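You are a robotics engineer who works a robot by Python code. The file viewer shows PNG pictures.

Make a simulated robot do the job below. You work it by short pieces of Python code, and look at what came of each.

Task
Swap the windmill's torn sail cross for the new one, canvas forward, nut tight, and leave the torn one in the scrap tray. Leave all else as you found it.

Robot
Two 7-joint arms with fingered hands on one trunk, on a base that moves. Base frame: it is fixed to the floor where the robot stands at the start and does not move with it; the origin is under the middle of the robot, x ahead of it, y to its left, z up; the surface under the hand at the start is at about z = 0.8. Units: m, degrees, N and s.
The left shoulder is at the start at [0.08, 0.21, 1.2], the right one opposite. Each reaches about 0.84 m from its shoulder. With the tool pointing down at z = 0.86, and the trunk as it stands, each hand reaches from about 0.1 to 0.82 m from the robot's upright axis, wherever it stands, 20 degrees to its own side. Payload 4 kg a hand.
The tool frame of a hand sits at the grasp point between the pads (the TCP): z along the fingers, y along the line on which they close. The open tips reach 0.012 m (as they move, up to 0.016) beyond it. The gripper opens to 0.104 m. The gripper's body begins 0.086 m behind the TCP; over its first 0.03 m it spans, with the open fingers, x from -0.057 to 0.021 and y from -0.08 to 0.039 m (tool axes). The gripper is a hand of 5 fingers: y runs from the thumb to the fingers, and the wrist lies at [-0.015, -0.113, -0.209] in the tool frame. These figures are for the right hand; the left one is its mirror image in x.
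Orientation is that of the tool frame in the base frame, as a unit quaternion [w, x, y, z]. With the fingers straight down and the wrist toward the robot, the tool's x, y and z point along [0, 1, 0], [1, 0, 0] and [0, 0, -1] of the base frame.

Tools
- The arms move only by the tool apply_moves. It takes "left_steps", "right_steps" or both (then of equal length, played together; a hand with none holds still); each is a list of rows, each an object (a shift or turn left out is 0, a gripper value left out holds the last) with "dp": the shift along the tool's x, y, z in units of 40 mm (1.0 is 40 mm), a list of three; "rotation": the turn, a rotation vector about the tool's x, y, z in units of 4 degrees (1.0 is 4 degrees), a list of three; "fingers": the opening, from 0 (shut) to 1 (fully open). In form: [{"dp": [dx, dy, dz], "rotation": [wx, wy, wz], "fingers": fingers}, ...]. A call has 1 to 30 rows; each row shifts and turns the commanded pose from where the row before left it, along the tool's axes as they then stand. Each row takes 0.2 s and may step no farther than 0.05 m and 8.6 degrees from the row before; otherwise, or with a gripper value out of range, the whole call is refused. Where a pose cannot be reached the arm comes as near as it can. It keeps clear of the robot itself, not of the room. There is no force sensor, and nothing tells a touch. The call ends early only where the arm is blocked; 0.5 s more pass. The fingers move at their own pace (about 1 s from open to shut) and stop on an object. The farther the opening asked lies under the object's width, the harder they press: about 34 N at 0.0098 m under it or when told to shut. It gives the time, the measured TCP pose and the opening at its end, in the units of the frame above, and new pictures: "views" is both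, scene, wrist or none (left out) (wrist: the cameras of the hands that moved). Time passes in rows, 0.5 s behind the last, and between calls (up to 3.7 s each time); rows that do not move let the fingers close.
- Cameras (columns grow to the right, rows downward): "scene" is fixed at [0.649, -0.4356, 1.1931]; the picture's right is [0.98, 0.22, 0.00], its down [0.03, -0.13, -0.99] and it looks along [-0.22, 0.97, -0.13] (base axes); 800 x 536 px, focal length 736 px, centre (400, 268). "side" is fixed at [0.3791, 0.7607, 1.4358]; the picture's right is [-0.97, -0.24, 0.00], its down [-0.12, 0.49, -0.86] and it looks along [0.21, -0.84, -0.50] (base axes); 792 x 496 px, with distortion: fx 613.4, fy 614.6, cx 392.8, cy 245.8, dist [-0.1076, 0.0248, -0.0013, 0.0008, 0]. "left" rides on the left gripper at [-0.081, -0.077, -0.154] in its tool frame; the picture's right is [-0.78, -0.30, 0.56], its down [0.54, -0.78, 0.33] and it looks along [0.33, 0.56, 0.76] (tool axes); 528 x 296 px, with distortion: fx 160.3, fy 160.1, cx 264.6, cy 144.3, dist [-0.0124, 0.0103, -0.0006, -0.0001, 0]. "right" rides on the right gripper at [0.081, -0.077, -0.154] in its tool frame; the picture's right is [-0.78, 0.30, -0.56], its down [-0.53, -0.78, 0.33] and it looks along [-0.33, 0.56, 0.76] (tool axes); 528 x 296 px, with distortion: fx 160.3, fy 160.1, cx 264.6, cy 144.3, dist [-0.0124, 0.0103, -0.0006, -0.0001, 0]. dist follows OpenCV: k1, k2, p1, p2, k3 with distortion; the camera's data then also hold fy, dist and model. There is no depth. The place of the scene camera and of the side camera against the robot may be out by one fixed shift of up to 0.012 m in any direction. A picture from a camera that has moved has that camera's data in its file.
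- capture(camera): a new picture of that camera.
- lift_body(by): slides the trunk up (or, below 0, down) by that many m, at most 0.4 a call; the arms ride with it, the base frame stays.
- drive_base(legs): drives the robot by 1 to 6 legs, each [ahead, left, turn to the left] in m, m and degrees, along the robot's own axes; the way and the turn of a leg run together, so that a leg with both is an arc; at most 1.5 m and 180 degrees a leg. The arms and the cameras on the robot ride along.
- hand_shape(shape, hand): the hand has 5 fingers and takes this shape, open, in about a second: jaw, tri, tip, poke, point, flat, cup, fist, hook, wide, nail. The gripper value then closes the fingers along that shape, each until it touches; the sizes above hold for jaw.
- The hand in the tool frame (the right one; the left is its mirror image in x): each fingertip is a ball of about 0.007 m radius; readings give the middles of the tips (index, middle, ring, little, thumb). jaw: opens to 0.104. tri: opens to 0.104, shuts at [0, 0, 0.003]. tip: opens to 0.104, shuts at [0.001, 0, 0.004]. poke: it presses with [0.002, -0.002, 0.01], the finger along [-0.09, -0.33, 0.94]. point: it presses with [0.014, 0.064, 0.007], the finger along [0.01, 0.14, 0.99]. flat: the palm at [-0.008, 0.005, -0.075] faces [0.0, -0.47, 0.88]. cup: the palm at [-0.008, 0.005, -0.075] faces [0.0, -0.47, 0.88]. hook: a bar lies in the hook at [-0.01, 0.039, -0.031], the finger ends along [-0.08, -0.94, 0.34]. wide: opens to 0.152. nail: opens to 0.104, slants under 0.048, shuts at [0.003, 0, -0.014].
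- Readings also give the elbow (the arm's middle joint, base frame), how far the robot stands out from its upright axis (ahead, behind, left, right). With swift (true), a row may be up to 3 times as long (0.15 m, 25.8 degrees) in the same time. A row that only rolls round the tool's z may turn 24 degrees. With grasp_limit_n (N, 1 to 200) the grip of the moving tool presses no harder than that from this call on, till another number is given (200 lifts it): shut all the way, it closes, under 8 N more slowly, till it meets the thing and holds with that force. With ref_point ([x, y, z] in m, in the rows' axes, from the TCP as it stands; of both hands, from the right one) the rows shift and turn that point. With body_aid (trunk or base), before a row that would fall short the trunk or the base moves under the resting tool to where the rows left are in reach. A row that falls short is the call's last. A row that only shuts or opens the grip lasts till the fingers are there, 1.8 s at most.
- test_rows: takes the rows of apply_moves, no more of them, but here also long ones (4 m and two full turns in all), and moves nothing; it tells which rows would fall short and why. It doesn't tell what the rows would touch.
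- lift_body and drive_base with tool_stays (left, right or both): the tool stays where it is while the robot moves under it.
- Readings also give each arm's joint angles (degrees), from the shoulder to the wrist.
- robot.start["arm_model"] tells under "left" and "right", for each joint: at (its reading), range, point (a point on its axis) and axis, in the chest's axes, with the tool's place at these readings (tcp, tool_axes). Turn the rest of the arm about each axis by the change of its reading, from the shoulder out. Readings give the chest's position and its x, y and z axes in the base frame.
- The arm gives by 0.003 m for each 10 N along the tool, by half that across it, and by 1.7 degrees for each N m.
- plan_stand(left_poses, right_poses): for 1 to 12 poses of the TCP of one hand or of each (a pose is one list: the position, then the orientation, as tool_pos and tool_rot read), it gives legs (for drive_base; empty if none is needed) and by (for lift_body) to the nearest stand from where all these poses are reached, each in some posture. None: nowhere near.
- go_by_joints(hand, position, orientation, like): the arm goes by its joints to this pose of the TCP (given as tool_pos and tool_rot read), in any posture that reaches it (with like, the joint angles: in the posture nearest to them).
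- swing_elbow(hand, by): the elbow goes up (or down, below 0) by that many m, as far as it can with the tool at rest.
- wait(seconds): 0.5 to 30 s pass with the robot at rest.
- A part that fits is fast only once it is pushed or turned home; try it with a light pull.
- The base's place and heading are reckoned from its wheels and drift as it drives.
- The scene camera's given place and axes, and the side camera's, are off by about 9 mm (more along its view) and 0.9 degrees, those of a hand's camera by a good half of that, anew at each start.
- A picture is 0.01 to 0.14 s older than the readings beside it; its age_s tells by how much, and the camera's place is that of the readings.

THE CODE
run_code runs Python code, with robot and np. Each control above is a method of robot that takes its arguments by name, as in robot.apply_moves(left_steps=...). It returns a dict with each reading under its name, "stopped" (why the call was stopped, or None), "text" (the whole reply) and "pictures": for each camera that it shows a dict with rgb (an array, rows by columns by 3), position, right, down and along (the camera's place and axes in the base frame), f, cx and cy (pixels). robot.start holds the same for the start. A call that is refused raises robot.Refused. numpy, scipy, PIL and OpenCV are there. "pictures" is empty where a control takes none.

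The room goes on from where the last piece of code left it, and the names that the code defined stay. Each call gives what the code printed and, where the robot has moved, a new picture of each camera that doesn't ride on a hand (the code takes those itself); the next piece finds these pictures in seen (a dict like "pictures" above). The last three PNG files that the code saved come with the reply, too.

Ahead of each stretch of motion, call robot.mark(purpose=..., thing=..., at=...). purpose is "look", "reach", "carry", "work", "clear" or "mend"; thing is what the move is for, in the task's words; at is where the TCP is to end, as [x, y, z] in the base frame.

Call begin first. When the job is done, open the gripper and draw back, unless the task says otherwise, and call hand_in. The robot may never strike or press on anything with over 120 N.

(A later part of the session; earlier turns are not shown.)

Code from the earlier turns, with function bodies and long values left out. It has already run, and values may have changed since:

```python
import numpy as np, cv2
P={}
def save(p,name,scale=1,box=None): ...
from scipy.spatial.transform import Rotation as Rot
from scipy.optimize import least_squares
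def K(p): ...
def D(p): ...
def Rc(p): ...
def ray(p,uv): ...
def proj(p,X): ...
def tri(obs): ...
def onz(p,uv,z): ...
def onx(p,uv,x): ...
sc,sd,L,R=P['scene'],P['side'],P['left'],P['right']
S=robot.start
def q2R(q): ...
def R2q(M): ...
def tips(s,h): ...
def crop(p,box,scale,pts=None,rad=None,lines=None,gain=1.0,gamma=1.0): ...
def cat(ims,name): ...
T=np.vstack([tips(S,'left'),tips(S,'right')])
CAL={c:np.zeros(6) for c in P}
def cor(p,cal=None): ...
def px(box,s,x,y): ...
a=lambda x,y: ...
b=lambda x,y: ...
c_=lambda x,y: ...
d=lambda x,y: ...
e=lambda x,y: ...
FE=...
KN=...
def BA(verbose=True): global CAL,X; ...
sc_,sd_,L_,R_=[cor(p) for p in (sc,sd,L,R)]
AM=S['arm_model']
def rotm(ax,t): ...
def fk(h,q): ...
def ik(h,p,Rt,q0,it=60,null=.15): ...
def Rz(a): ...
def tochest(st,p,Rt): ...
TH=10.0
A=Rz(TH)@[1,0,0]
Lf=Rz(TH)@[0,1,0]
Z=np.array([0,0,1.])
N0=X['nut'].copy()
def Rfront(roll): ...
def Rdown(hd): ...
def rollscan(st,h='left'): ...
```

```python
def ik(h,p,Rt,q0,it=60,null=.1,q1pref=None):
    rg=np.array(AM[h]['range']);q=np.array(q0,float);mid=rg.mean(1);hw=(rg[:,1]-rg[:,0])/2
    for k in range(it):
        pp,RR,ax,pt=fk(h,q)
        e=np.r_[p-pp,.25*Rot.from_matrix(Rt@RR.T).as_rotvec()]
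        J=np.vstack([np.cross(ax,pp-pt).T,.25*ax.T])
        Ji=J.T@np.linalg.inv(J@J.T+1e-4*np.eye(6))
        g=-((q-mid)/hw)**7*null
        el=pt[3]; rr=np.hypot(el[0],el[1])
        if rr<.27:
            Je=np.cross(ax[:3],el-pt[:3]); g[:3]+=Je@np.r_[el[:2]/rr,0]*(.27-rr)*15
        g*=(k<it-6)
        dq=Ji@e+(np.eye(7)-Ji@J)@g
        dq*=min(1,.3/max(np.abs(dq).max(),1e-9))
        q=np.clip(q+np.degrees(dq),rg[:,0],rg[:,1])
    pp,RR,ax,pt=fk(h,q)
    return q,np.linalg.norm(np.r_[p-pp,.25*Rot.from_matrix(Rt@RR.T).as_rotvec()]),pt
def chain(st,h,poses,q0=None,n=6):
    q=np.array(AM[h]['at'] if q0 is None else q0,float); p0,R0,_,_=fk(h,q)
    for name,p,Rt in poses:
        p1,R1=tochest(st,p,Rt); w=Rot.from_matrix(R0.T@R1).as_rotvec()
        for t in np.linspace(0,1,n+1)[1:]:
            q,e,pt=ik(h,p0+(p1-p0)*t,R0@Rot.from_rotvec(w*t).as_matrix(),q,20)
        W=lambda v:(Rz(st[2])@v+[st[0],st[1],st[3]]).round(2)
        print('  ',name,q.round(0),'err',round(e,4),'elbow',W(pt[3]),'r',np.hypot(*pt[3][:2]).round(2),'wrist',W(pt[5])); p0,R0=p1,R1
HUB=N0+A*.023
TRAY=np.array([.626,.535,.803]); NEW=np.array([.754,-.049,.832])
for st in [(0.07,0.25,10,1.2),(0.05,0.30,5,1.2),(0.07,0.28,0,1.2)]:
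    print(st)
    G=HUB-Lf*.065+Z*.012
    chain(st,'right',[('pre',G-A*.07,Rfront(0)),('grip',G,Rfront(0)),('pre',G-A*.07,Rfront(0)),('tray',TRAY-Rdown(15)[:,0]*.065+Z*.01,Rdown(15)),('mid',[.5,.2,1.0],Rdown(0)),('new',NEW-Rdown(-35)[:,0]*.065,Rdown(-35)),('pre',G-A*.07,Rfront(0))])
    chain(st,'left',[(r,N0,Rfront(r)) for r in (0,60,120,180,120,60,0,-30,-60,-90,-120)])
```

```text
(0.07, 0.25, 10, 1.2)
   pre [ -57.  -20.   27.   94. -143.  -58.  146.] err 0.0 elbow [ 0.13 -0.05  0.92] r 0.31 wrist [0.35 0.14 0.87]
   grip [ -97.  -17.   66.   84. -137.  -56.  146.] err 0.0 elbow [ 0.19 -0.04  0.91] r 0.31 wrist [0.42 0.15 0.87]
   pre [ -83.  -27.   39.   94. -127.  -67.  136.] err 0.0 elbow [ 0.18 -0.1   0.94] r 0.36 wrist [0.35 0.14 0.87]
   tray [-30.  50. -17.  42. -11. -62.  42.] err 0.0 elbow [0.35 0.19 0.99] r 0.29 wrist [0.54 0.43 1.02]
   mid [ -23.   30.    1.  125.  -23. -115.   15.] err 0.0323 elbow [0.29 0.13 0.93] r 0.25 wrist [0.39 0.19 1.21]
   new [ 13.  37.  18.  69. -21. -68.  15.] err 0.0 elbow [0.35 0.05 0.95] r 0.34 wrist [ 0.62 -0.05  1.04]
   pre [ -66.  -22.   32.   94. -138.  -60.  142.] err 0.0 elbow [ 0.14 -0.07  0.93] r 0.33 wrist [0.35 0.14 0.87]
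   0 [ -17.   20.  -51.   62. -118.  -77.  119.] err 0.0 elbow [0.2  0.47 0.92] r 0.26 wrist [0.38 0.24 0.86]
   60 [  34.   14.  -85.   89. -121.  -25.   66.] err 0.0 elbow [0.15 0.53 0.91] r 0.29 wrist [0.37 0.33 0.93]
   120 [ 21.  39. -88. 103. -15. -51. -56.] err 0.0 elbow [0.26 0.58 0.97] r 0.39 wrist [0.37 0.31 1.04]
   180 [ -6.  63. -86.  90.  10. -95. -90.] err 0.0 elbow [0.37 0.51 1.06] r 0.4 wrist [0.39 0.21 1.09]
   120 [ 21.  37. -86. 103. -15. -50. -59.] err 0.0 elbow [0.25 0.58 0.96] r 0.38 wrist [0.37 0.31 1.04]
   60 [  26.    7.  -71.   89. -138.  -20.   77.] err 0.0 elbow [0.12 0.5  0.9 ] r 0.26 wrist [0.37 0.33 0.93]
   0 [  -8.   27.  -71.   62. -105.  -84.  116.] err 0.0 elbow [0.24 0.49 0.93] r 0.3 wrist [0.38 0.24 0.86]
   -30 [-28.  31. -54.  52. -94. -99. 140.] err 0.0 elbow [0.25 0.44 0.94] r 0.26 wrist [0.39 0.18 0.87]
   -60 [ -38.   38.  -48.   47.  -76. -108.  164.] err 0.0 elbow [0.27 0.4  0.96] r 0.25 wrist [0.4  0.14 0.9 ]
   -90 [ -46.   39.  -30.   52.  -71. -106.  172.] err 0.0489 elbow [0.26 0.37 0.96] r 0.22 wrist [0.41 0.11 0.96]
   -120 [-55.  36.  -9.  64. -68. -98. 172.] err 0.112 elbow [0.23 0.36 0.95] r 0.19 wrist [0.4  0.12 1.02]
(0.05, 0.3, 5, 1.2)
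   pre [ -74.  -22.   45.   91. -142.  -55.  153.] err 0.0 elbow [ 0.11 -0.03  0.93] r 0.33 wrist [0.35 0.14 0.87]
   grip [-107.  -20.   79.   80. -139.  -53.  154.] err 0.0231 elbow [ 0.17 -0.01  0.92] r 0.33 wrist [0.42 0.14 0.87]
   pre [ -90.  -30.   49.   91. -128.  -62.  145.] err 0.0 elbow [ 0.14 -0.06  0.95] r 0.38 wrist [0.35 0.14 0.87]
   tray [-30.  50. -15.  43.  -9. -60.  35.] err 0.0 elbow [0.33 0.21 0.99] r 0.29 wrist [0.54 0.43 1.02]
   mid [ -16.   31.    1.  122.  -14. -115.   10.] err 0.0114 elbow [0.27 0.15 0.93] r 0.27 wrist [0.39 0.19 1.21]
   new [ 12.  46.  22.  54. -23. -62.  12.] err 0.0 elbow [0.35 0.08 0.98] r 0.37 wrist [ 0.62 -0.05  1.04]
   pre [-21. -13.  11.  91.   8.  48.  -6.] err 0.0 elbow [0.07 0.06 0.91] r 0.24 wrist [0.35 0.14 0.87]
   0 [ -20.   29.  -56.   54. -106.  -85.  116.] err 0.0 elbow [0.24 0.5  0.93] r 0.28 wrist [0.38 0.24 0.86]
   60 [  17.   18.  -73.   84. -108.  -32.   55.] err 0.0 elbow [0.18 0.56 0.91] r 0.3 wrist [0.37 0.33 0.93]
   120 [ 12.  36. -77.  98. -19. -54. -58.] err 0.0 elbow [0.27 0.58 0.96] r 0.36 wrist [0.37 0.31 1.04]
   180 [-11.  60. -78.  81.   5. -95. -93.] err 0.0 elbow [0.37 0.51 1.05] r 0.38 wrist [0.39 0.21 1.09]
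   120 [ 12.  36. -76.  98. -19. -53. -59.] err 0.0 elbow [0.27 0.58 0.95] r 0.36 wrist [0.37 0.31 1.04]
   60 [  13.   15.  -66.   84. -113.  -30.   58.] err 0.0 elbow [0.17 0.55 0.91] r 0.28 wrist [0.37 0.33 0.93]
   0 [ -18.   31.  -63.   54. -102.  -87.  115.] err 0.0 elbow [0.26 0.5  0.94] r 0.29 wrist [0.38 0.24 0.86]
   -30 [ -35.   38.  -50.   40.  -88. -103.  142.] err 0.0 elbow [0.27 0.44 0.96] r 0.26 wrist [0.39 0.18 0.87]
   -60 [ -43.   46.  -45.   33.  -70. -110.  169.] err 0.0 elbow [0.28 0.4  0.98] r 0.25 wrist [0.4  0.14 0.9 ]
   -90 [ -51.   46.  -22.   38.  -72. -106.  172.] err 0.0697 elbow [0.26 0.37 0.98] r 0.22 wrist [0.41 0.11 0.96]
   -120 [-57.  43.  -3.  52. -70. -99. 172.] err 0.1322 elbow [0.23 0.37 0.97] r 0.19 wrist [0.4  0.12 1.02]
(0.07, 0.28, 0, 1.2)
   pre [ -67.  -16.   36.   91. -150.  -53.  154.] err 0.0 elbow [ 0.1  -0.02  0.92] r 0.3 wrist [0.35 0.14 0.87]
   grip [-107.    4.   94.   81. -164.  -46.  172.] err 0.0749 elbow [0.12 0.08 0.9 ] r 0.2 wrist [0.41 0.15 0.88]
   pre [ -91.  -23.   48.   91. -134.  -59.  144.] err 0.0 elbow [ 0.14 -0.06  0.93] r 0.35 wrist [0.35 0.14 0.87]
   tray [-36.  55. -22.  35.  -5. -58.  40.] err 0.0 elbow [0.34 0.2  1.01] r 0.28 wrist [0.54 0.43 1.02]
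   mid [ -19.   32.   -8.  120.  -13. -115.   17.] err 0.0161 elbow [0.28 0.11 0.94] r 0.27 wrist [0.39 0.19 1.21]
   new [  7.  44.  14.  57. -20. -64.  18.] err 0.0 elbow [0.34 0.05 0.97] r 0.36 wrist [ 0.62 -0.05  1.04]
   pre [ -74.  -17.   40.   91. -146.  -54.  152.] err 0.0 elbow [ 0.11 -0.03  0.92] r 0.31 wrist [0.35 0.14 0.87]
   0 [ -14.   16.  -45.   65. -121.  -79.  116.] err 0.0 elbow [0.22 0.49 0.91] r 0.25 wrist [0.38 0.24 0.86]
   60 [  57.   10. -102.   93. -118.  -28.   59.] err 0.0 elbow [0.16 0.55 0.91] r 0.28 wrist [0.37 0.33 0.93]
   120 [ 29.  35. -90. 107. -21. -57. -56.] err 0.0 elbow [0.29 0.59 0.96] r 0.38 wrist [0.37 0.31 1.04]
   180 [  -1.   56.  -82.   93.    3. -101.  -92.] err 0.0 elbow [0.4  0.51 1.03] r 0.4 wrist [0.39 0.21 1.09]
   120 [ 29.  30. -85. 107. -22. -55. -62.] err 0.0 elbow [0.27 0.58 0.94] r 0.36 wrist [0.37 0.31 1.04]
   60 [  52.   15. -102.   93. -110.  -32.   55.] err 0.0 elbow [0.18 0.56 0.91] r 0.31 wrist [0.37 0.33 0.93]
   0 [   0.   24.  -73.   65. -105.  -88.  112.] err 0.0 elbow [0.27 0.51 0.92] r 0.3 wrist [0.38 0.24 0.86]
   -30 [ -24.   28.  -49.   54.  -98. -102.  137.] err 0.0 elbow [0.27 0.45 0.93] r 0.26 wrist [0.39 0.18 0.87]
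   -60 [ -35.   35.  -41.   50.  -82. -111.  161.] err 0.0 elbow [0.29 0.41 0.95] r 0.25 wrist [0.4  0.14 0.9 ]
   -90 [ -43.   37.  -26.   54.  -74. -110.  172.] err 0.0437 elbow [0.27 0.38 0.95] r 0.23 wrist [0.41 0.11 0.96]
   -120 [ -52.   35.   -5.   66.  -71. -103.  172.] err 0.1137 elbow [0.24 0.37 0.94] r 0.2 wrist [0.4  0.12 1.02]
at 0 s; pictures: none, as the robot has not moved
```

```python
for st in [(0.03,0.27,10,1.2),(0.03,0.32,5,1.2),(0.03,0.33,0,1.2),(0.0,0.30,10,1.2)]:
    print(st)
    G=HUB+Z*.065+Lf*.012
    chain(st,'right',[('park',[.537,-.015,1.167],Rdown(0)),('pre',G-A*.06,Rfront(-90)),('grip',G,Rfront(-90)),('pre',G-A*.06,Rfront(-90)),('ontray',TRAY-Rdown(15)[:,0]*.065+Z*.12,Rdown(15)),('tray',TRAY-Rdown(15)[:,0]*.065+Z*.01,Rdown(15)),('mid',[.54,.2,.92],Rdown(0)),('new',NEW-Rdown(-35)[:,0]*.065,Rdown(-35)),('pre',G-A*.06,Rfront(-90))])
    chain(st,'left',[(r,N0,Rfront(r)) for r in (120,180,200,150,120,90,60,30,0,-20)]+[('park',[.40,.55,1.0],Rfront(60))])
```

```text
. -14.] err 0.0 elbow [0.42 0.16 1.13] r 0.4 wrist [ 0.62 -0.05  1.04]
   pre [ -76.   50.  109.  119.   42.  -84. -172.] err 0.0117 elbow [0.14 0.31 1.01] r 0.12 wrist [0.37 0.12 1.05]
   120 [ 12.  62. -98.  94. -10. -52. -32.] err 0.0 elbow [0.31 0.61 1.06] r 0.44 wrist [0.37 0.31 1.04]
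   180 [-11.  78. -98.  79.  26. -85. -81.] err 0.0 elbow [0.36 0.5  1.14] r 0.41 wrist [0.39 0.21 1.09]
   200 [ -19.   79. -102.   69.   31.  -93.  -94.] err 0.0 elbow [0.36 0.46 1.15] r 0.39 wrist [0.4  0.17 1.08]
   150 [  2.  67. -92.  89.  10. -70. -64.] err 0.0 elbow [0.34 0.57 1.09] r 0.43 wrist [0.38 0.27 1.08]
   120 [ 13.  49. -86.  94. -12. -49. -48.] err 0.0 elbow [0.27 0.6  1.  ] r 0.4 wrist [0.37 0.31 1.04]
   90 [ 15.  25. -71.  90. -44. -22. -23.] err 0.0 elbow [0.17 0.56 0.93] r 0.32 wrist [0.37 0.34 0.99]
   60 [  11.   21.  -67.   80. -114.  -28.   65.] err 0.0 elbow [0.16 0.54 0.92] r 0.3 wrist [0.37 0.33 0.93]
   30 [   2.   31.  -77.   66. -107.  -62.   95.] err 0.0 elbow [0.21 0.54 0.94] r 0.32 wrist [0.37 0.29 0.88]
   0 [-18.  35. -66.  51. -99. -85. 120.] err 0.0 elbow [0.23 0.48 0.95] r 0.3 wrist [0.38 0.24 0.86]
   -20 [-32.  37. -52.  41. -95. -93. 138.] err 0.0 elbow [0.23 0.44 0.95] r 0.27 wrist [0.39 0.2  0.86]
   park [  93.   75. -147.  113. -122.  -59.  103.] err 0.0053 elbow [-0.01  0.77  1.14] r 0.5 wrist [0.18 0.62 0.96]
(0.03, 0.32, 5, 1.2)
   park [-20. 109.  69.  95. -76. -97. -69.] err 0.0 elbow [0.38 0.25 1.29] r 0.35 wrist [ 0.42 -0.03  1.38]
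   pre [ -68.   50.  106.  116.   43.  -94. -172.] err 0.0098 elbow [0.17 0.34 1.01] r 0.15 wrist [0.37 0.12 1.05]
   grip [ -59.   49.   94.  105.   40.  -87. -172.] err 0.0055 elbow [0.21 0.33 1.01] r 0.18 wrist [0.43 0.13 1.05]
   pre [ -68.   50.  106.  116.   43.  -94. -172.] err 0.0098 elbow [0.17 0.34 1.01] r 0.15 wrist [0.37 0.12 1.05]
   ontray [ -46.  104.  147.   52.   27.   24. -166.] err 0.0004 elbow [0.3  0.35 1.29] r 0.27 wrist [0.54 0.43 1.13]
   tray [ -46.   86.  140.   41.   41.   20. -167.] err 0.0 elbow [0.3  0.36 1.2 ] r 0.28 wrist [0.54 0.43 1.02]
   mid [-51. 111. 125. 109. -53. -32. -80.] err 0.0 elbow [0.27 0.35 1.32] r 0.24 wrist [0.43 0.18 1.13]
   new [  1.  73.  95.  44. -75. -38. -10.] err 0.0 elbow [0.41 0.16 1.12] r 0.41 wrist [ 0.62 -0.05  1.04]
   pre [ -68.   50.  106.  116.   43.  -94. -172.] err 0.0098 elbow [0.17 0.34 1.01] r 0.15 wrist [0.37 0.12 1.05]
   120 [  7.  65. -99.  91. -10. -59. -26.] err 0.0 elbow [0.35 0.61 1.08] r 0.43 wrist [0.37 0.31 1.04]
   180 [-14.  78. -98.  74.  28. -87. -78.] err 0.0 elbow [0.38 0.51 1.14] r 0.4 wrist [0.39 0.21 1.09]
   200 [ -23.   80. -102.   63.   34.  -95.  -92.] err 0.0 elbow [0.38 0.46 1.15] r 0.37 wrist [0.4  0.17 1.08]
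   150 [ -2.  70. -94.  86.  12. -74. -58.] err 0.0 elbow [0.37 0.57 1.1 ] r 0.42 wrist [0.38 0.27 1.08]
   120 [  8.  53. -88.  91. -14. -56. -40.] err 0.0 elbow [0.32 0.61 1.02] r 0.41 wrist [0.37 0.31 1.04]
   90 [ 13.  32. -78.  89. -51. -34.  -9.] err 0.0 elbow [0.23 0.6  0.95] r 0.35 wrist [0.37 0.34 0.99]
   60 [  9.  27. -74.  78. -98. -39.  54.] err 0.0 elbow [0.21 0.58 0.93] r 0.32 wrist [0.37 0.33 0.93]
   30 [  -4.   32.  -75.   63. -101.  -68.   90.] err 0.0 elbow [0.24 0.56 0.94] r 0.32 wrist [0.37 0.29 0.88]
   0 [-24.  36. -61.  45. -97. -89. 118.] err 0.0 elbow [0.26 0.49 0.95] r 0.29 wrist [0.38 0.24 0.86]
   -20 [-37.  41. -51.  33. -90. -98. 137.] err 0.0 elbow [0.26 0.45 0.97] r 0.26 wrist [0.39 0.2  0.86]
   park [ -65.  -62.   30.  118. -140.  -45.  105.] err 0.0 elbow [-0.06  0.77  1.08] r 0.45 wrist [0.18 0.62 0.96]
(0.03, 0.33, 0, 1.2)
   park [-23. 107.  69.  91. -73. -96. -66.] err 0.0 elbow [0.36 0.25 1.28] r 0.34 wrist [ 0.42 -0.03  1.38]
   pre [ -69.   50.  102.  113.   41.  -93. -172.] err 0.0097 elbow [0.17 0.34 1.01] r 0.14 wrist [0.37 0.12 1.05]
   grip [ -60.   50.   90.  101.   39.  -86. -172.] err 0.0052 elbow [0.21 0.33 1.01] r 0.18 wrist [0.43 0.13 1.05]
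   pre [ -69.   50.  102.  113.   41.  -93. -172.] err 0.0097 elbow [0.17 0.34 1.01] r 0.14 wrist [0.37 0.12 1.05]
   ontray [ -49.  102.  146.   47.   29.   27. -167.] err 0.0 elbow [0.29 0.34 1.28] r 0.26 wrist [0.54 0.43 1.13]
   tray [ -49.   84.  136.   35.   44.   23. -167.] err 0.0 elbow [0.29 0.35 1.18] r 0.26 wrist [0.54 0.43 1.02]
   mid [-51. 114. 129. 105. -56. -28. -81.] err 0.0 elbow [0.27 0.34 1.33] r 0.24 wrist [0.43 0.18 1.13]
   new [ -1.  73.  93.  36. -80. -38.  -3.] err 0.0 elbow [0.39 0.14 1.12] r 0.41 wrist [ 0.62 -0.05  1.04]
   pre [ -69.   50.  102.  113.   41.  -93. -172.] err 0.0097 elbow [0.17 0.34 1.01] r 0.14 wrist [0.37 0.12 1.05]
   120 [  12.   65. -100.   94.  -10.  -62.  -25.] err 0.0 elbow [0.37 0.61 1.08] r 0.44 wrist [0.37 0.31 1.04]
   180 [-10.  78. -98.  76.  28. -90. -76.] err 0.0 elbow [0.4  0.51 1.14] r 0.41 wrist [0.39 0.21 1.09]
   200 [ -19.   81. -104.   66.   37.  -96.  -89.] err 0.0 elbow [0.39 0.46 1.16] r 0.39 wrist [0.4  0.17 1.08]
   150 [  2.  72. -96.  88.  13. -76. -55.] err 0.0 elbow [0.39 0.57 1.11] r 0.43 wrist [0.38 0.27 1.08]
   120 [ 13.  54. -92.  94. -15. -60. -36.] err 0.0 elbow [0.34 0.61 1.03] r 0.42 wrist [0.37 0.31 1.04]
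   90 [ 20.  34. -84.  91. -51. -39.  -7.] err 0.0 elbow [0.26 0.61 0.95] r 0.36 wrist [0.37 0.34 0.99]
   60 [ 16.  27. -80.  81. -95. -42.  51.] err 0.0 elbow [0.23 0.59 0.93] r 0.33 wrist [0.37 0.33 0.93]
   30 [   2.   31.  -78.   66. -101.  -69.   87.] err 0.0 elbow [0.26 0.56 0.94] r 0.33 wrist [0.37 0.29 0.88]
   0 [-19.  34. -62.  49. -98. -90. 116.] err 0.0 elbow [0.27 0.5  0.95] r 0.29 wrist [0.38 0.24 0.86]
   -20 [-33.  38. -47.  37. -95. -99. 135.] err 0.0 elbow [0.26 0.46 0.96] r 0.26 wrist [0.39 0.2  0.86]
   park [ -58.  -65.   26.  120. -141.  -48.  103.] err 0.0 elbow [-0.05  0.77  1.09] r 0.45 wrist [0.18 0.62 0.96]
(0.0, 0.3, 10, 1.2)
   park [-17. 108.  69.  94. -75. -95. -66.] err 0.0 elbow [0.36 0.25 1.29] r 0.36 wrist [ 0.42 -0.03  1.38]
   pre [ -63.   49.  103.  114.   42.  -90. -172.] err 0.0079 elbow [0.16 0.33 1.01] r 0.16 wrist [0.37 0.12 1.05]
   grip [ -53.   49.   91.  102.   40.  -83. -172.] err 0.0028 elbow [0.2  0.32 1.  ] r 0.2 wrist [0.43 0.13 1.05]
   pre [ -63.   49.  103.  114.   42.  -90. -172.] err 0.0079 elbow [0.16 0.33 1.01] r 0.16 wrist [0.37 0.12 1.05]
   ontray [ -40.  101.  144.   45.   29.   28. -165.] err 0.0 elbow [0.29 0.34 1.27] r 0.29 wrist [0.54 0.43 1.13]
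   tray [ -41.   82.  129.   34.   51.   26. -166.] err 0.0 elbow [0.29 0.35 1.17] r 0.29 wrist [0.54 0.43 1.02]
   mid [-44. 113. 128. 105. -57. -28. -78.] err 0.0 elbow [0.26 0.33 1.33] r 0.26 wrist [0.43 0.18 1.13]
   new [  6.  73.  93.  40. -79. -38.  -5.] err 0.0 elbow [0.4  0.15 1.12] r 0.43 wrist [ 0.62 -0.05  1.04]
   pre [ -63.   49.  103.  114.   42.  -90. -172.] err 0.0079 elbow [0.16 0.33 1.01] r 0.16 wrist [0.37 0.12 1.05]
   120 [  4.  66. -97.  84.  -8. -49. -28.] err 0.0 elbow [0.3  0.6  1.08] r 0.43 wrist [0.37 0.31 1.04]
   180 [-17.  79. -98.  67.  29. -80. -83.] err 0.0 elbow [0.33 0.5  1.15] r 0.39 wrist [0.39 0.21 1.09]
   200 [ -26.   78.  -98.   56.   30.  -88. -100.] err 0.0 elbow [0.33 0.46 1.14] r 0.36 wrist [0.4  0.17 1.08]
   150 [ -5.  67. -87.  79.  11. -66. -67.] err 0.0 elbow [0.31 0.56 1.08] r 0.41 wrist [0.38 0.27 1.08]
   120 [  4.  51. -80.  84. -11. -47. -48.] err 0.0 elbow [0.26 0.59 1.01] r 0.39 wrist [0.37 0.31 1.04]
   90 [  2.  31. -62.  81. -48. -23. -16.] err 0.0 elbow [0.18 0.57 0.94] r 0.32 wrist [0.37 0.34 0.99]
   60 [  -2.   28.  -60.   71. -109.  -32.   65.] err 0.0 elbow [0.17 0.55 0.93] r 0.3 wrist [0.37 0.33 0.93]
   30 [ -11.   36.  -69.   55. -104.  -63.   97.] err 0.0 elbow [0.21 0.54 0.95] r 0.32 wrist [0.37 0.29 0.88]
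   0 [-30.  42. -60.  36. -95. -85. 125.] err 0.0 elbow [0.23 0.47 0.97] r 0.28 wrist [0.38 0.24 0.86]
   -20 [-42.  48. -54.  21. -84. -95. 145.] err 0.0 elbow [0.23 0.42 0.99] r 0.26 wrist [0.39 0.2  0.86]
   park [  87.   69. -144.  113. -115.  -54.   95.] err 0.0 elbow [-0.01  0.8   1.11] r 0.5 wrist [0.18 0.62 0.96]
at 0 s; pictures: none, as the robot has not moved
```

```python
def swivel(h,pt):
    s,e,w=pt[1],pt[3],pt[5]; u=(w-s)/np.linalg.norm(w-s); dn=-Z-(-Z@u)*u; dn/=np.linalg.norm(dn)
    out=np.cross(u,dn)*(1 if h=='left' else -1); v=e-s
    return np.degrees(np.arctan2(v@out,v@dn))
def iks(h,p,Rt,sw,q0,it=25):
    q=np.array(q0,float)
    for k in range(it):
        pp,RR,ax,pt=fk(h,q); s0=swivel(h,pt)
        e=np.r_[p-pp,.25*Rot.from_matrix(Rt@RR.T).as_rotvec(),.1*np.radians((sw-s0+180)%360-180)]
        if np.linalg.norm(e)<1e-4: break
        Js=np.zeros(7)
        for i in range(4):
            p2=pt.copy(); p2[3]+=1e-4*np.cross(ax[i],pt[3]-pt[i])*(i<3); p2[5]+=1e-4*np.cross(ax[i],pt[5]-pt[i]); Js[i]=.1*np.radians(swivel(h,p2)-s0)/1e-4
        J=np.vstack([np.cross(ax,pp-pt).T,.25*ax.T,Js])
        dq=J.T@np.linalg.solve(J@J.T+1e-5*np.eye(7),e); dq*=min(1,.4/max(np.abs(dq).max(),1e-9)); q=q+np.degrees(dq)
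    q=(q+180)%360-180
    return q,np.linalg.norm(e),pt
def post(st,h,name,p,Rt,sws=(-20,0,20,40,60,80)):
    p,Rt=tochest(st,p,Rt); rg=np.array(AM[h]['range']); print(name)
    for sw in sws:
        q,e,pt=iks(h,p,Rt,sw,[0,40,0,90,0,-60,0],60)
        if q[5]>0: q[4]+=180;q[5]*=-1;q[6]+=180;q=(q+180)%360-180
        m=np.minimum(q-rg[:,0],rg[:,1]-q).min()
        print('    sw',sw,q.round(0),'m',round(m),'' if e<1e-3 else 'FAIL','elb',(Rz(st[2])@pt[3]+[st[0],st[1],st[3]]).round(2),'r',np.hypot(*pt[3][:2]).round(2))
print([swivel(h,fk(h,AM[h]['at'])[3]) for h in('left','right')])
for st in [(0.05,0.25,10,1.2)]:
    G=HUB+Z*.065+Lf*.012
    post(st,'right','top pre',G-A*.06,Rfront(-90))
    post(st,'right','top',G,Rfront(-90))
    G=HUB-Lf*.065+Z*.012
    post(st,'right','right pre',G-A*.06,Rfront(0))
    post(st,'right','right',G,Rfront(0))
    G=HUB+Lf*.065-Z*.012
    post(st,'right','left sail 180',G,Rfront(180))
    post(st,'right','tray',TRAY-Rdown(15)[:,0]*.065+Z*.01,Rdown(15))
    post(st,'right','new',NEW-Rdown(-35)[:,0]*.065,Rdown(-35))
    post(st,'right','park',[.537,-.015,1.167],Rdown(0))
```

```text
[np.float64(20.334350954962858), np.float64(-16.96865769128403)]
top pre
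    sw -20 [-108.   18.  111.  121.   53.  -53. -150.] m -1  elb [0.1  0.13 0.92] r 0.13
    sw 0 [  -8.   -5.    1.  121.   52.  -39. -135.] m 26  elb [0.12 0.04 0.9 ] r 0.22
    sw 20 [  93.   18. -111.  121.   43.  -26. -113.] m 14  elb [ 0.16 -0.04  0.92] r 0.31
    sw 40 [  80.   34. -109.  121.   13.  -17.  -71.] m 26  elb [ 0.21 -0.11  0.96] r 0.4
    sw 60 [  71.   51. -112.  121.  -30.  -20.  -14.] m 26  elb [ 0.26 -0.16  1.01] r 0.46
    sw 80 [  62.   66. -117.  121.  -49.  -32.   17.] m 26  elb [ 0.32 -0.18  1.09] r 0.5
top
    sw -20 [ -69.   18.   74.  110.   51.  -54. -149.] m 23  elb [0.16 0.15 0.91] r 0.15
    sw 0 [  -5.    7.   -1.  110.   53.  -41. -135.] m 37  elb [0.18 0.06 0.9 ] r 0.23
    sw 20 [  58.   18.  -74.  110.   50.  -28. -117.] m 37  elb [ 0.21 -0.02  0.91] r 0.32
    sw 40 [ 63.  35. -90. 110.  29. -17. -83.] m 37  elb [ 0.25 -0.09  0.95] r 0.4
    sw 60 [  61.   51. -100.  110.  -19.  -15.  -21.] m 37  elb [ 0.3  -0.14  1.01] r 0.46
    sw 80 [  56.   67. -109.  110.  -47.  -25.   20.] m 37  elb [ 0.34 -0.16  1.09] r 0.5
right pre
    sw -20 [-137.   17.  140.   91.  167.  -49. -178.] m -30  elb [0.07 0.1  0.92] r 0.15
    sw 0 [ -13.  -12.    0.   91. -167.  -49.  163.] m -3  elb [0.09 0.02 0.91] r 0.23
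    sw 20 [ -68.  -17.   40.   91. -143.  -56.  147.] m 21  elb [ 0.13 -0.04  0.92] r 0.3
    sw 40 [  85.   28. -130.   91. -123.  -66.  136.] m 17  elb [ 0.19 -0.09  0.94] r 0.37
    sw 60 [  69.   39. -130.   91. -107.  -79.  130.] m 17  elb [ 0.25 -0.12  0.97] r 0.42
    sw 80 [  55.   49. -134.   91.  -93.  -93.  128.] m 13  elb [ 0.32 -0.12  1.01] r 0.46
right
    sw -20 [ -95.   13.  100.   81.  164.  -48. -176.] m -4  elb [0.13 0.12 0.91] r 0.15
    sw 0 [ -13.   -1.    3.   81. -169.  -47.  166.] m -5  elb [0.14 0.05 0.9 ] r 0.22
    sw 20 [  75.   13. -100.   81. -144.  -52.  151.] m 20  elb [ 0.18 -0.02  0.91] r 0.3
    sw 40 [  66.   26. -107.   81. -123.  -62.  140.] m 32  elb [ 0.22 -0.07  0.93] r 0.36
    sw 60 [  57.   38. -115.   81. -105.  -74.  134.] m 32  elb [ 0.28 -0.1   0.97] r 0.42
    sw 80 [  48.   49. -123.   81.  -90.  -87.  133.] m 24  elb [ 0.34 -0.1   1.01] r 0.45
left sail 180
    sw -20 [ -72.   27.   45.   98.  -39.  -66. -160.] m 12  elb [0.17 0.18 0.93] r 0.14
    sw 0 [ -37.   21.    0.   98.  -30.  -75. -147.] m 25  elb [0.22 0.12 0.91] r 0.22
    sw 20 [  -3.   27.  -45.   98.  -20.  -81. -133.] m 34  elb [0.29 0.07 0.93] r 0.3
    sw 40 [  12.   40.  -70.   98.   -8.  -85. -118.] m 30  elb [0.35 0.03 0.97] r 0.37
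    sw 60 [  16.   55.  -86.   98.    3.  -85. -103.] m 30  elb [0.4  0.01 1.03] r 0.43
    sw 80 [ 15.  70. -99.  98.  15. -83. -88.] m 32  elb [0.44 0.01 1.1 ] r 0.46
tray
    sw -20 [-42.  54.  23.  36. -36. -55.  30.] m 34  elb [0.3  0.24 1.01] r 0.25
    sw 0 [-35.  53.   0.  36. -21. -58.  36.] m 34  elb [0.32 0.22 1.01] r 0.28
    sw 20 [-27.  54. -23.  36.  -5. -59.  43.] m 34  elb [0.35 0.19 1.01] r 0.31
    sw 40 [-21.  58. -46.  36.  10. -59.  50.] m 34  elb [0.38 0.17 1.03] r 0.34
    sw 60 [-17.  63. -67.  36.  25. -57.  57.] m 34  elb [0.41 0.16 1.06] r 0.37
    sw 80 [-16.  69. -86.  36.  41. -54.  63.] m 34  elb [0.42 0.16 1.09] r 0.38
new
    sw -20 [  8.  42.  29.  63. -27. -65.  13.] m 50  elb [0.35 0.07 0.97] r 0.35
    sw 0 [ 23.  40.  -0.  63. -14. -68.  23.] m 47  elb [0.33 0.02 0.96] r 0.37
    sw 20 [ 39.  42. -29.  63.  -1. -70.  34.] m 45  elb [ 0.32 -0.04  0.97] r 0.4
    sw 40 [ 49.  49. -54.  63.  12. -69.  45.] m 46  elb [ 0.32 -0.1   0.99] r 0.44
    sw 60 [ 55.  58. -74.  63.  25. -65.  56.] m 50  elb [ 0.33 -0.14  1.04] r 0.48
    sw 80 [ 56.  69. -92.  63.  38. -60.  66.] m 51  elb [ 0.34 -0.16  1.09] r 0.5
park
    sw -20 [  11.   72.   18.  107.  -14. -140.  -27.] m -25  elb [0.44 0.05 1.09] r 0.44
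    sw 0 [  28.   69.   -0.  107.   16. -139.   -2.] m -24  elb [ 0.42 -0.03  1.08] r 0.47
    sw 20 [  45.   72.  -18.  107.   43. -131.   18.] m -16  elb [ 0.39 -0.11  1.09] r 0.49
    sw 40 [  60.   79.  -34.  107.   62. -119.   30.] m -4  elb [ 0.34 -0.17  1.13] r 0.52
    sw 60 [  72.   89.  -47.  107.   76. -104.   36.] m 11  elb [ 0.29 -0.22  1.18] r 0.53
    sw 80 [ 82. 102. -58. 107.  88. -88.  38.] m 22  elb [ 0.24 -0.23  1.25] r 0.52
at 0 s; pictures: none, as the robot has not moved
```

```python
def show(r):
    print('stopped',r['stopped'],'t',r['time'],'base',r['robot x, y, heading'],'chest',r['chest position'])
    for h in('left','right'):
        print(' ',h,r[h+'_tool_pos'],r[h+'_tool_rot'],'w',r[h+'_gripper_width'],r[h+'_shape'],'q',r[h+'_joint angles'],'elb',r[h+'_elbow'])
def grab(*cams):
    out=[]
    for c in cams:
        r=robot.capture(camera=c); p=r['pictures'][c]; p['cam']=c; out.append(p)
    return out
robot.mark(purpose='reach',thing='nut of the windmill',at=[float(v) for v in N0])
r=robot.drive_base(legs=[[0.072,0.245,10]]); show(r); S1=r
sc1,sd1,L1,R1=grab('scene','side','left','right')
save(L1,'l.png',2.5); save(R1,'r.png',2.5)
```

```text
stopped None t 2.4 base [0.0517, 0.2476, 10.3] chest [0.0527, 0.2544, 1.201]
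  left [0.4053, 0.7402, 1.091] [0.001, 0.64, 0.768, -0.002] w 0.1038 jaw q [60.8, 59.1, -22.8, 102.7, 49.9, -115.4, -3.3] elb [0.1616, 0.7099, 1.0268]
  right [0.5818, 0.3348, 1.166] [0.002, 0.64, 0.768, -0.003] w 0.1036 jaw q [-39.2, 74.9, 15.9, 82.6, -37.2, -115.5, 1.5] elb [0.3473, 0.279, 1.105]
at 2 s; pictures: scene, side, l.png, r.png
```

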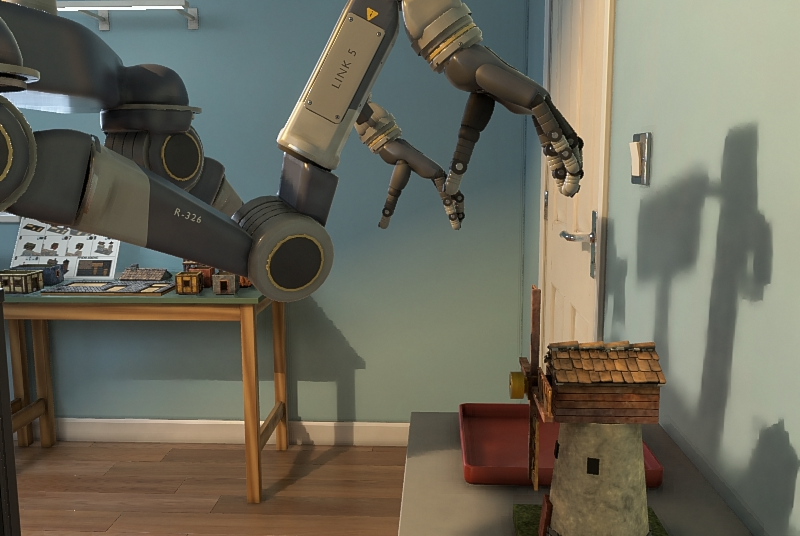

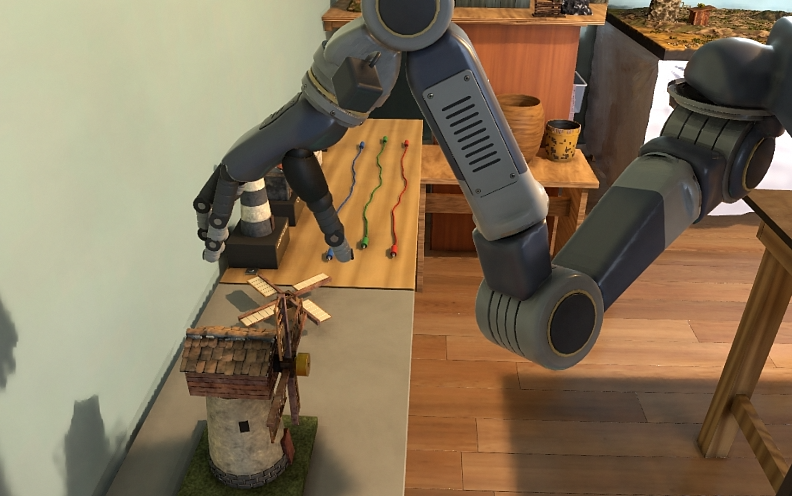

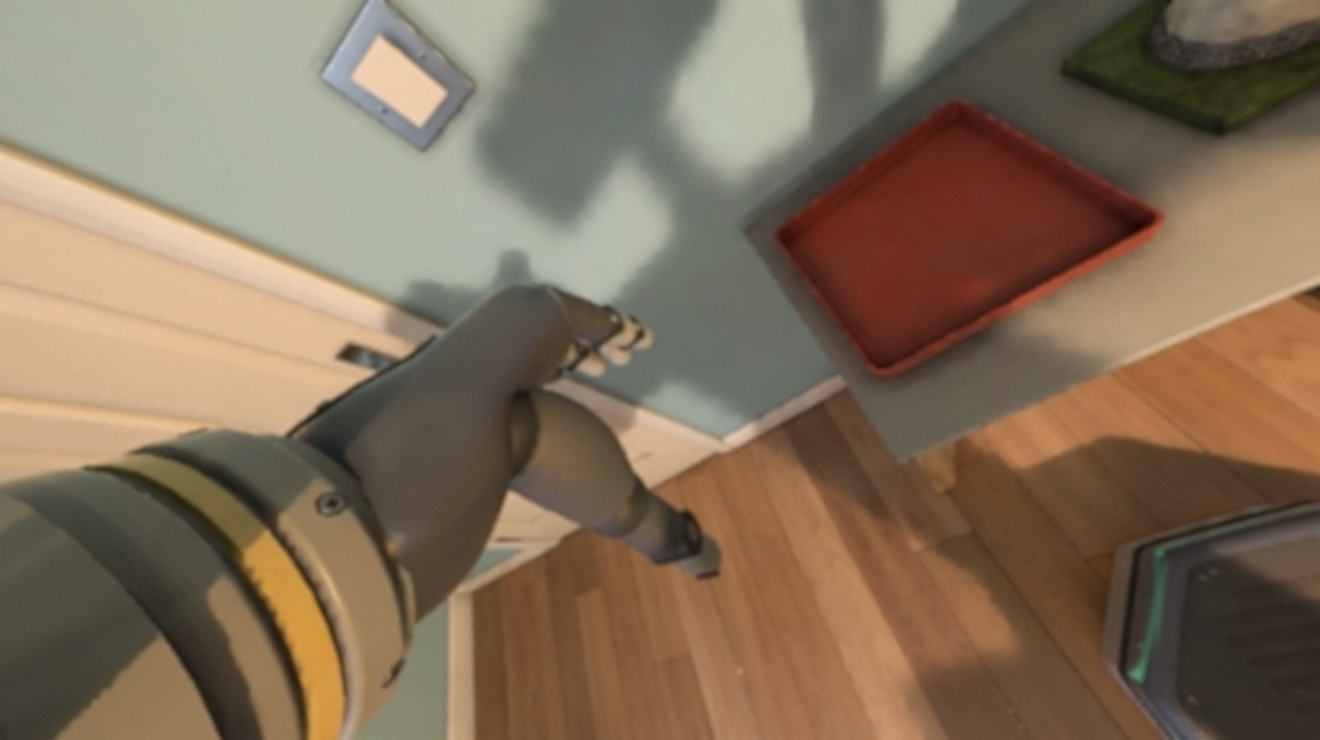

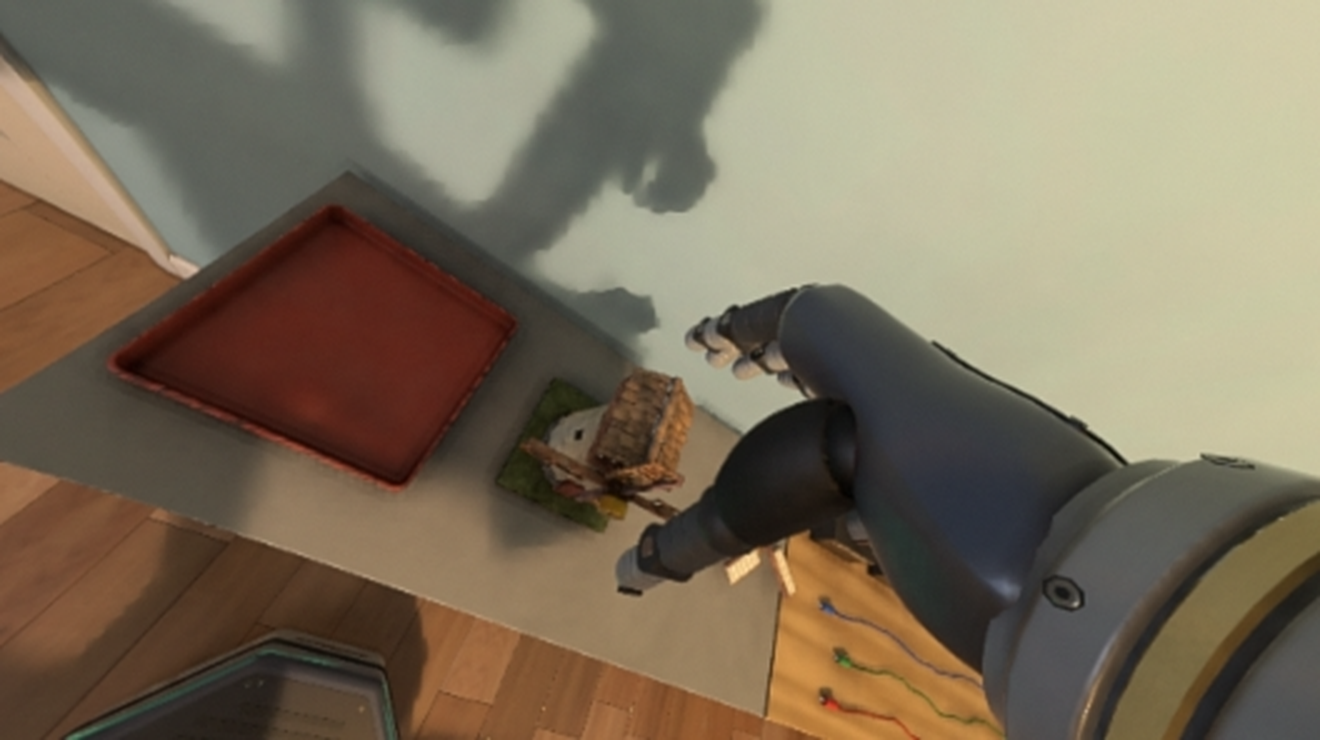

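```python
r=robot.capture(camera='scene'); show(r); S1=r; print(r['chest axes'])
T1=np.vstack([tips(S1,'left'),tips(S1,'right')])
cat([crop(cor(sc1),(370,160,480,240),6,T1,.007),crop(cor(sc1),(530,140,595,205),6,T1,.007)],'a.png')
cat([crop(cor(sd1),(185,200,240,270),8,T1,.007),crop(cor(sd1),(225,250,365,335),7,T1,.007)],'b.png')
pts=np.array(list(X.values()))
cat([crop(cor(R1),(190,135,345,290),5,pts),crop(cor(L1),(350,0,528,190),4,pts)],'c.png')
```

```text
Traceback (most recent call last):
  File "code13", line 2, in <module>
    r=robot.capture(camera='scene'); show(r); S1=r; print(r['chest axes'])
                                     ~~~~^^^
  File "code12", line 3, in show
    print('stopped',r['stopped'],'t',r['time'],'base',r['robot x, y, heading'],'chest',r['chest position'])
                                     ~^^^^^^^^
KeyError: 'time'
at 2 s; pictures: none, as the robot has not moved
```

```python
print(r.keys(), r['text'][:300]); print(S1['chest axes'])
print(R1['position'], np.array(S1['right_tool_pos'])+q2R(S1['right_tool_rot'])@[.081,-.077,-.154])
print(R['position'], np.array(S['right_tool_pos'])+q2R(S['right_tool_rot'])@[.081,-.077,-.154])
T1=np.vstack([tips(S1,'left'),tips(S1,'right')])
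cat([crop(cor(sc1),(370,160,480,240),6,T1,.007),crop(cor(sc1),(530,140,595,205),6,T1,.007)],'a.png')
cat([crop(cor(sd1),(185,200,240,270),8,T1,.007),crop(cor(sd1),(225,250,365,335),7,T1,.007)],'b.png')
pts=np.array(list(X.values()))
cat([crop(cor(R1),(190,135,345,290),5,pts),crop(cor(L1),(350,0,528,190),4,pts)],'c.png')
```

```text
dict_keys(['stopped', 'text', 'taken', 'pictures']) taken
[[0.9836, 0.1804, -0.0028], [-0.1804, 0.9836, -0.0027], [0.0022, 0.0032, 1.0]]
[0.4909 0.4025 1.321 ] [0.49157392 0.40168994 1.31959359]
[0.4596 0.0682 1.3206] [0.4604031 0.0663089 1.3204942]
at 2 s; pictures: a.png, b.png, c.png
```

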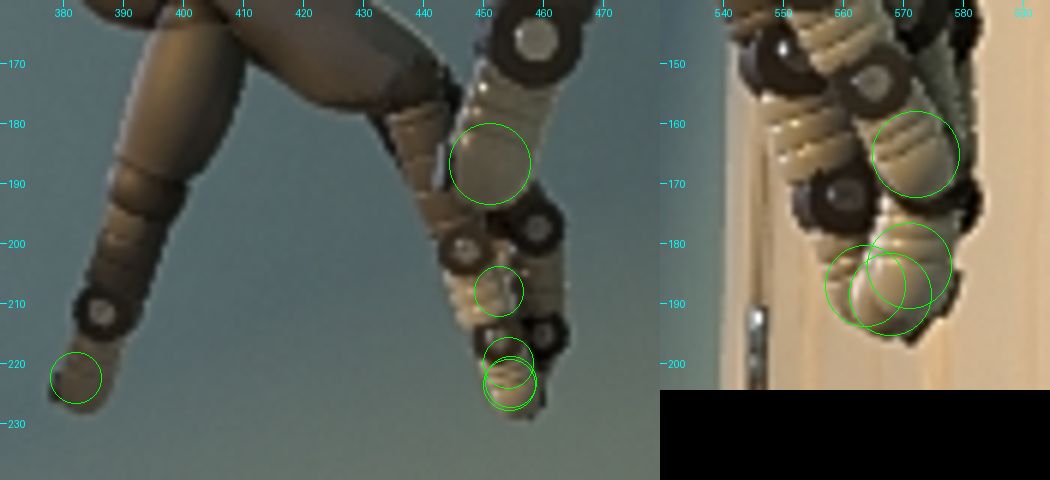

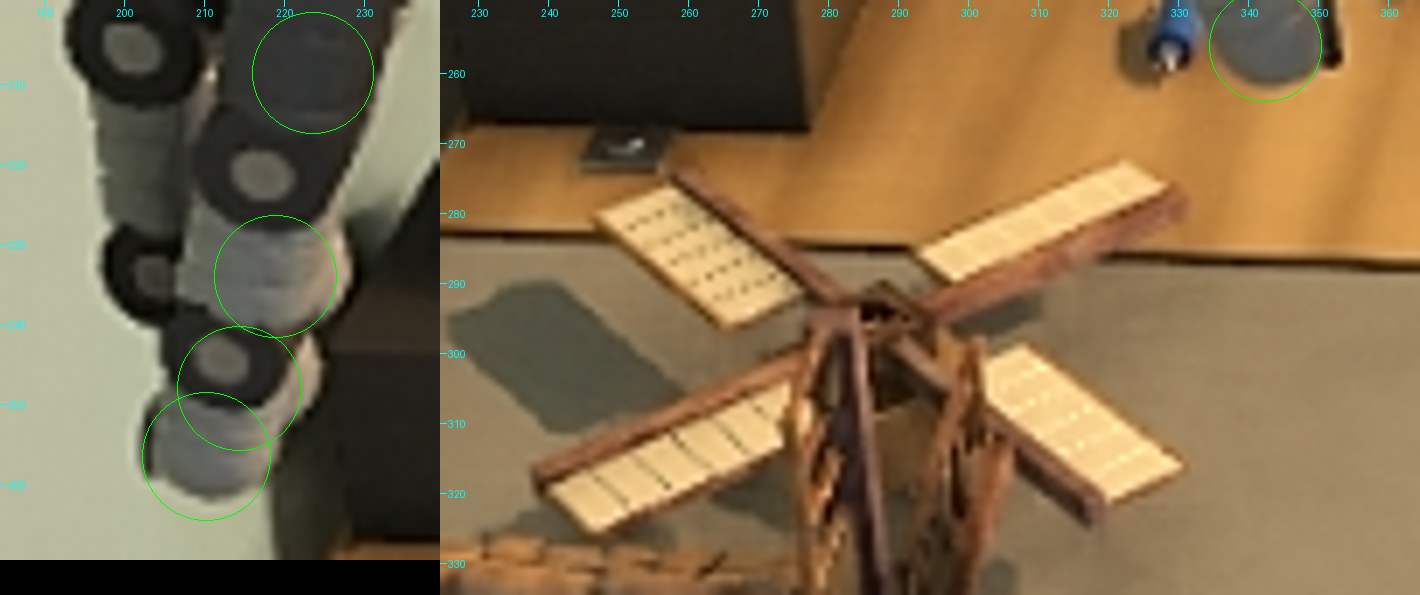

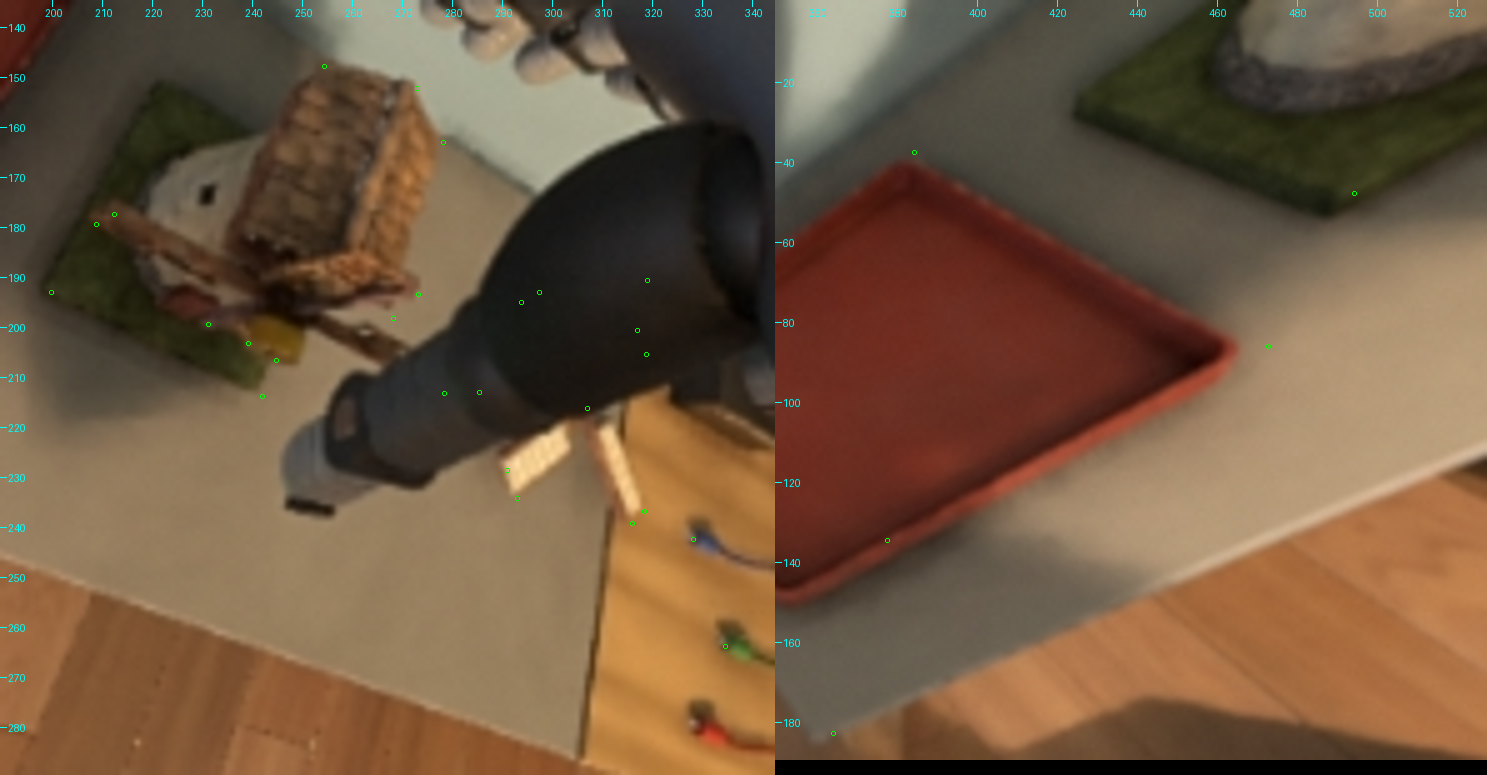

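```python
L['pre']=True; R['pre']=True; DR=np.zeros(3)
def drift(Y,dr): return Rz(np.degrees(dr[2]))@(np.array(Y)-[.05,.25,0])+[.05+dr[0],.25+dr[1],0]
def cor(p,cal=None,dr=None):
    if p.get('cor'): p=p['raw']
    x=(CAL if cal is None else cal)[p['cam']]; R0=Rc(p); dr=DR if dr is None else dr
    R1_=Rot.from_rotvec(x[:3]).as_matrix()@R0; pos=np.array(p['position'])+R0.T@x[3:]
    if p.get('pre'): pos=drift(pos,dr); R1_=R1_@Rz(np.degrees(dr[2])).T
    q=dict(p); q['position']=pos; q['right'],q['down'],q['along']=R1_; q['cor']=True; q['raw']=p
    return q
KN=[k[:3]+(True,) for k in KN]
KN+=[(sc1,(383,223.7),T1[4],False),(sc1,(455.3,224.3),T1[0],False),(sc1,(451,186.8),T1[9],False),(sc1,(572,165.2),T1[8],False),
     (sd1,(210.7,254.2),T1[5],False),(sd1,(342.5,254.2),T1[9],False)]
f=lambda x,y:(R1,px((190,135),5,x,y)); g=lambda x,y:(L1,px((350,0),4,x-775,y))
FE['trayFL']=[(sc,(459,403.5)),(R1,(108/2.5-.5,367/2.5-.5)),(L1,(880/2.5-.5,375/2.5-.5))]
FE['trayBL']=[(R1,(335/2.5-.5,203/2.5-.5)),(L1,(776/2.5-.5,236/2.5-.5))]
FE['trayBR']+=[(R1,(519/2.5-.5,323/2.5-.5)),g(905,159)]
FE['trayFR']+=[(R1,(402/2.5-.5,490/2.5-.5)),g(1240,348)]
FE['gFL']+=[f(46,290),g(1333,203)]; FE['gFR']+=[f(260,391)]; FE['gBL']=[f(158,82),g(1076,95)]
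FE['tabFL']+=[g(816,743)]; FE['blue']+=[f(691,537)]; FE['green']+=[f(724,643)]
FE['red']=[(sd,(392.8,254.7)),f(692,724)]; FE['c2']+=[f(513,493)]; FE['c3']+=[f(641,506)]; FE['eaveLB']+=[f(320,63)]
def BA(verbose=True,names_show=None):
    global CAL,X,DR
    cams=list(CAL); names=list(FE)
    x0=np.concatenate([CAL[c] for c in cams]+[DR]+[tri([(cor(p),uv) for p,uv in FE[n]])[0] for n in names])
    def res(x,det=False):
        cal={c:x[6*i:6*i+6] for i,c in enumerate(cams)}; r=[]; cache={}; lab=[]; dr=x[24:27]
        def cp(p):
            if id(p) not in cache: cache[id(p)]=cor(p,cal,dr)
            return cache[id(p)]
        for i,n in enumerate(names):
            for p,uv in FE[n]: r+=list((proj(cp(p),x[27+3*i:30+3*i])-uv)/.7); lab.append((n,p['cam']))
        for j,(p,uv,Y,pre) in enumerate(KN): r+=list((proj(cp(p),drift(Y,dr) if pre else Y)-uv)/.7); lab.append((j,p['cam']))
        if det: return [(l,np.round(np.array(r[2*i:2*i+2])*.7,1).tolist()) for i,l in enumerate(lab) if np.hypot(*r[2*i:2*i+2])>1.7]
        for c in cams:
            s=(.012,.01) if c in('scene','side') else (.007,.004)
            r+=list(cal[c][:3]/s[0])+list(cal[c][3:]/s[1])
        r+=list(dr/[.005,.005,.01])
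        return np.array(r)
    o=least_squares(res,x0,loss='soft_l1',x_scale=.001,max_nfev=15)
    CAL={c:o.x[6*i:6*i+6] for i,c in enumerate(cams)}; DR=o.x[24:27]; X={n:o.x[27+3*i:30+3*i] for i,n in enumerate(names)}
    if verbose:
        for c in cams: print(c,np.degrees(CAL[c][:3]).round(2),(CAL[c][3:]*1000).round(1))
        print('drift',DR[:2].round(4),np.degrees(DR[2]).round(2)); print(res(o.x,True))
        for n in (names_show or names): print(n,X[n].round(4))
BA()
hd=lambda v:np.degrees(np.arctan2(v[1],v[0]))
print(hd(X['ltip']-X['rtip'])-90,hd(X['gFL']-X['gFR'])-90,hd(X['gBL']-X['gFL']),hd(X['trayFL']-X['trayFR'])-90,hd(X['trayBR']-X['trayFR']))
```

```text
scene [ 0.9   0.19 -0.27] [-4.6  0.3  0.8]
side [-0.44 -0.55 -0.16] [ 3.1  1.3 -5.4]
left [-0.22 -0.07 -0.26] [ 0.7  1.3 -7.5]
right [0.3  0.04 0.13] [-5.2 -0.7  1.4]
drift [-0.      0.0017] 0.2
[(('top', 'left'), [-0.0, -1.6]), (('btip', 'right'), [0.4, -1.8]), (('blat', 'right'), [0.4, 1.3]), (('gFR', 'left'), [-0.2, -1.5]), (('trayFR', 'scene'), [2.5, -0.1]), (('trayFR', 'left'), [0.4, 1.3]), ((1, 'scene'), [-0.5, -3.2]), ((11, 'left'), [-0.2, -2.1])]
nut [0.5923 0.264  0.9742]
top [0.6149 0.2674 1.0687]
rtip [0.6311 0.1752 0.9734]
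ltip [0.5982 0.3617 0.9746]
btip [0.6142 0.2688 0.8769]
rlat [0.632  0.1749 0.9991]
blat [0.6197 0.2437 0.8783]
llat [0.5988 0.3612 0.9465]
ridgeB [0.7264 0.2881 1.0172]
eaveRB [0.7334 0.2487 0.9904]
eaveRF [0.6364 0.2292 0.9904]
eaveLB [0.7168 0.3272 0.9902]
gFL [0.5923 0.3408 0.8127]
gFR [0.6174 0.1923 0.814 ]
tabFL [0.4081 0.6568 0.7972]
trayFR [0.5298 0.4096 0.8233]
trayBR [0.7606 0.4502 0.8244]
trayFL [0.4893 0.6395 0.8222]
swTR [0.7514 0.8558 1.2189]
swBR [0.7539 0.8527 1.1641]
blue [ 0.7436 -0.2358  0.8018]
green [ 0.6854 -0.2898  0.8079]
woodc [ 0.9219 -0.1082  0.7989]
nhub [ 0.7486 -0.0378  0.8457]
c1 [0.7888 0.0438 0.8304]
c2 [ 0.6653 -0.0163  0.8268]
c3 [ 0.7196 -0.1367  0.8321]
c4 [ 0.8466 -0.0804  0.831 ]
c1s [0.8065 0.0319 0.8322]
c2s [0.6745 0.0056 0.8336]
c3s [ 0.7046 -0.1259  0.8334]
c4s [ 0.8323 -0.0955  0.8336]
trayBL [0.7215 0.6826 0.8193]
gBL [0.7339 0.3693 0.8221]
red [ 0.6165 -0.2614  0.8134]
9.991737880567115 9.617703449753009 11.383145121775472 9.990122437561425 9.98335306408441
at 2 s; pictures: none, as the robot has not moved
```

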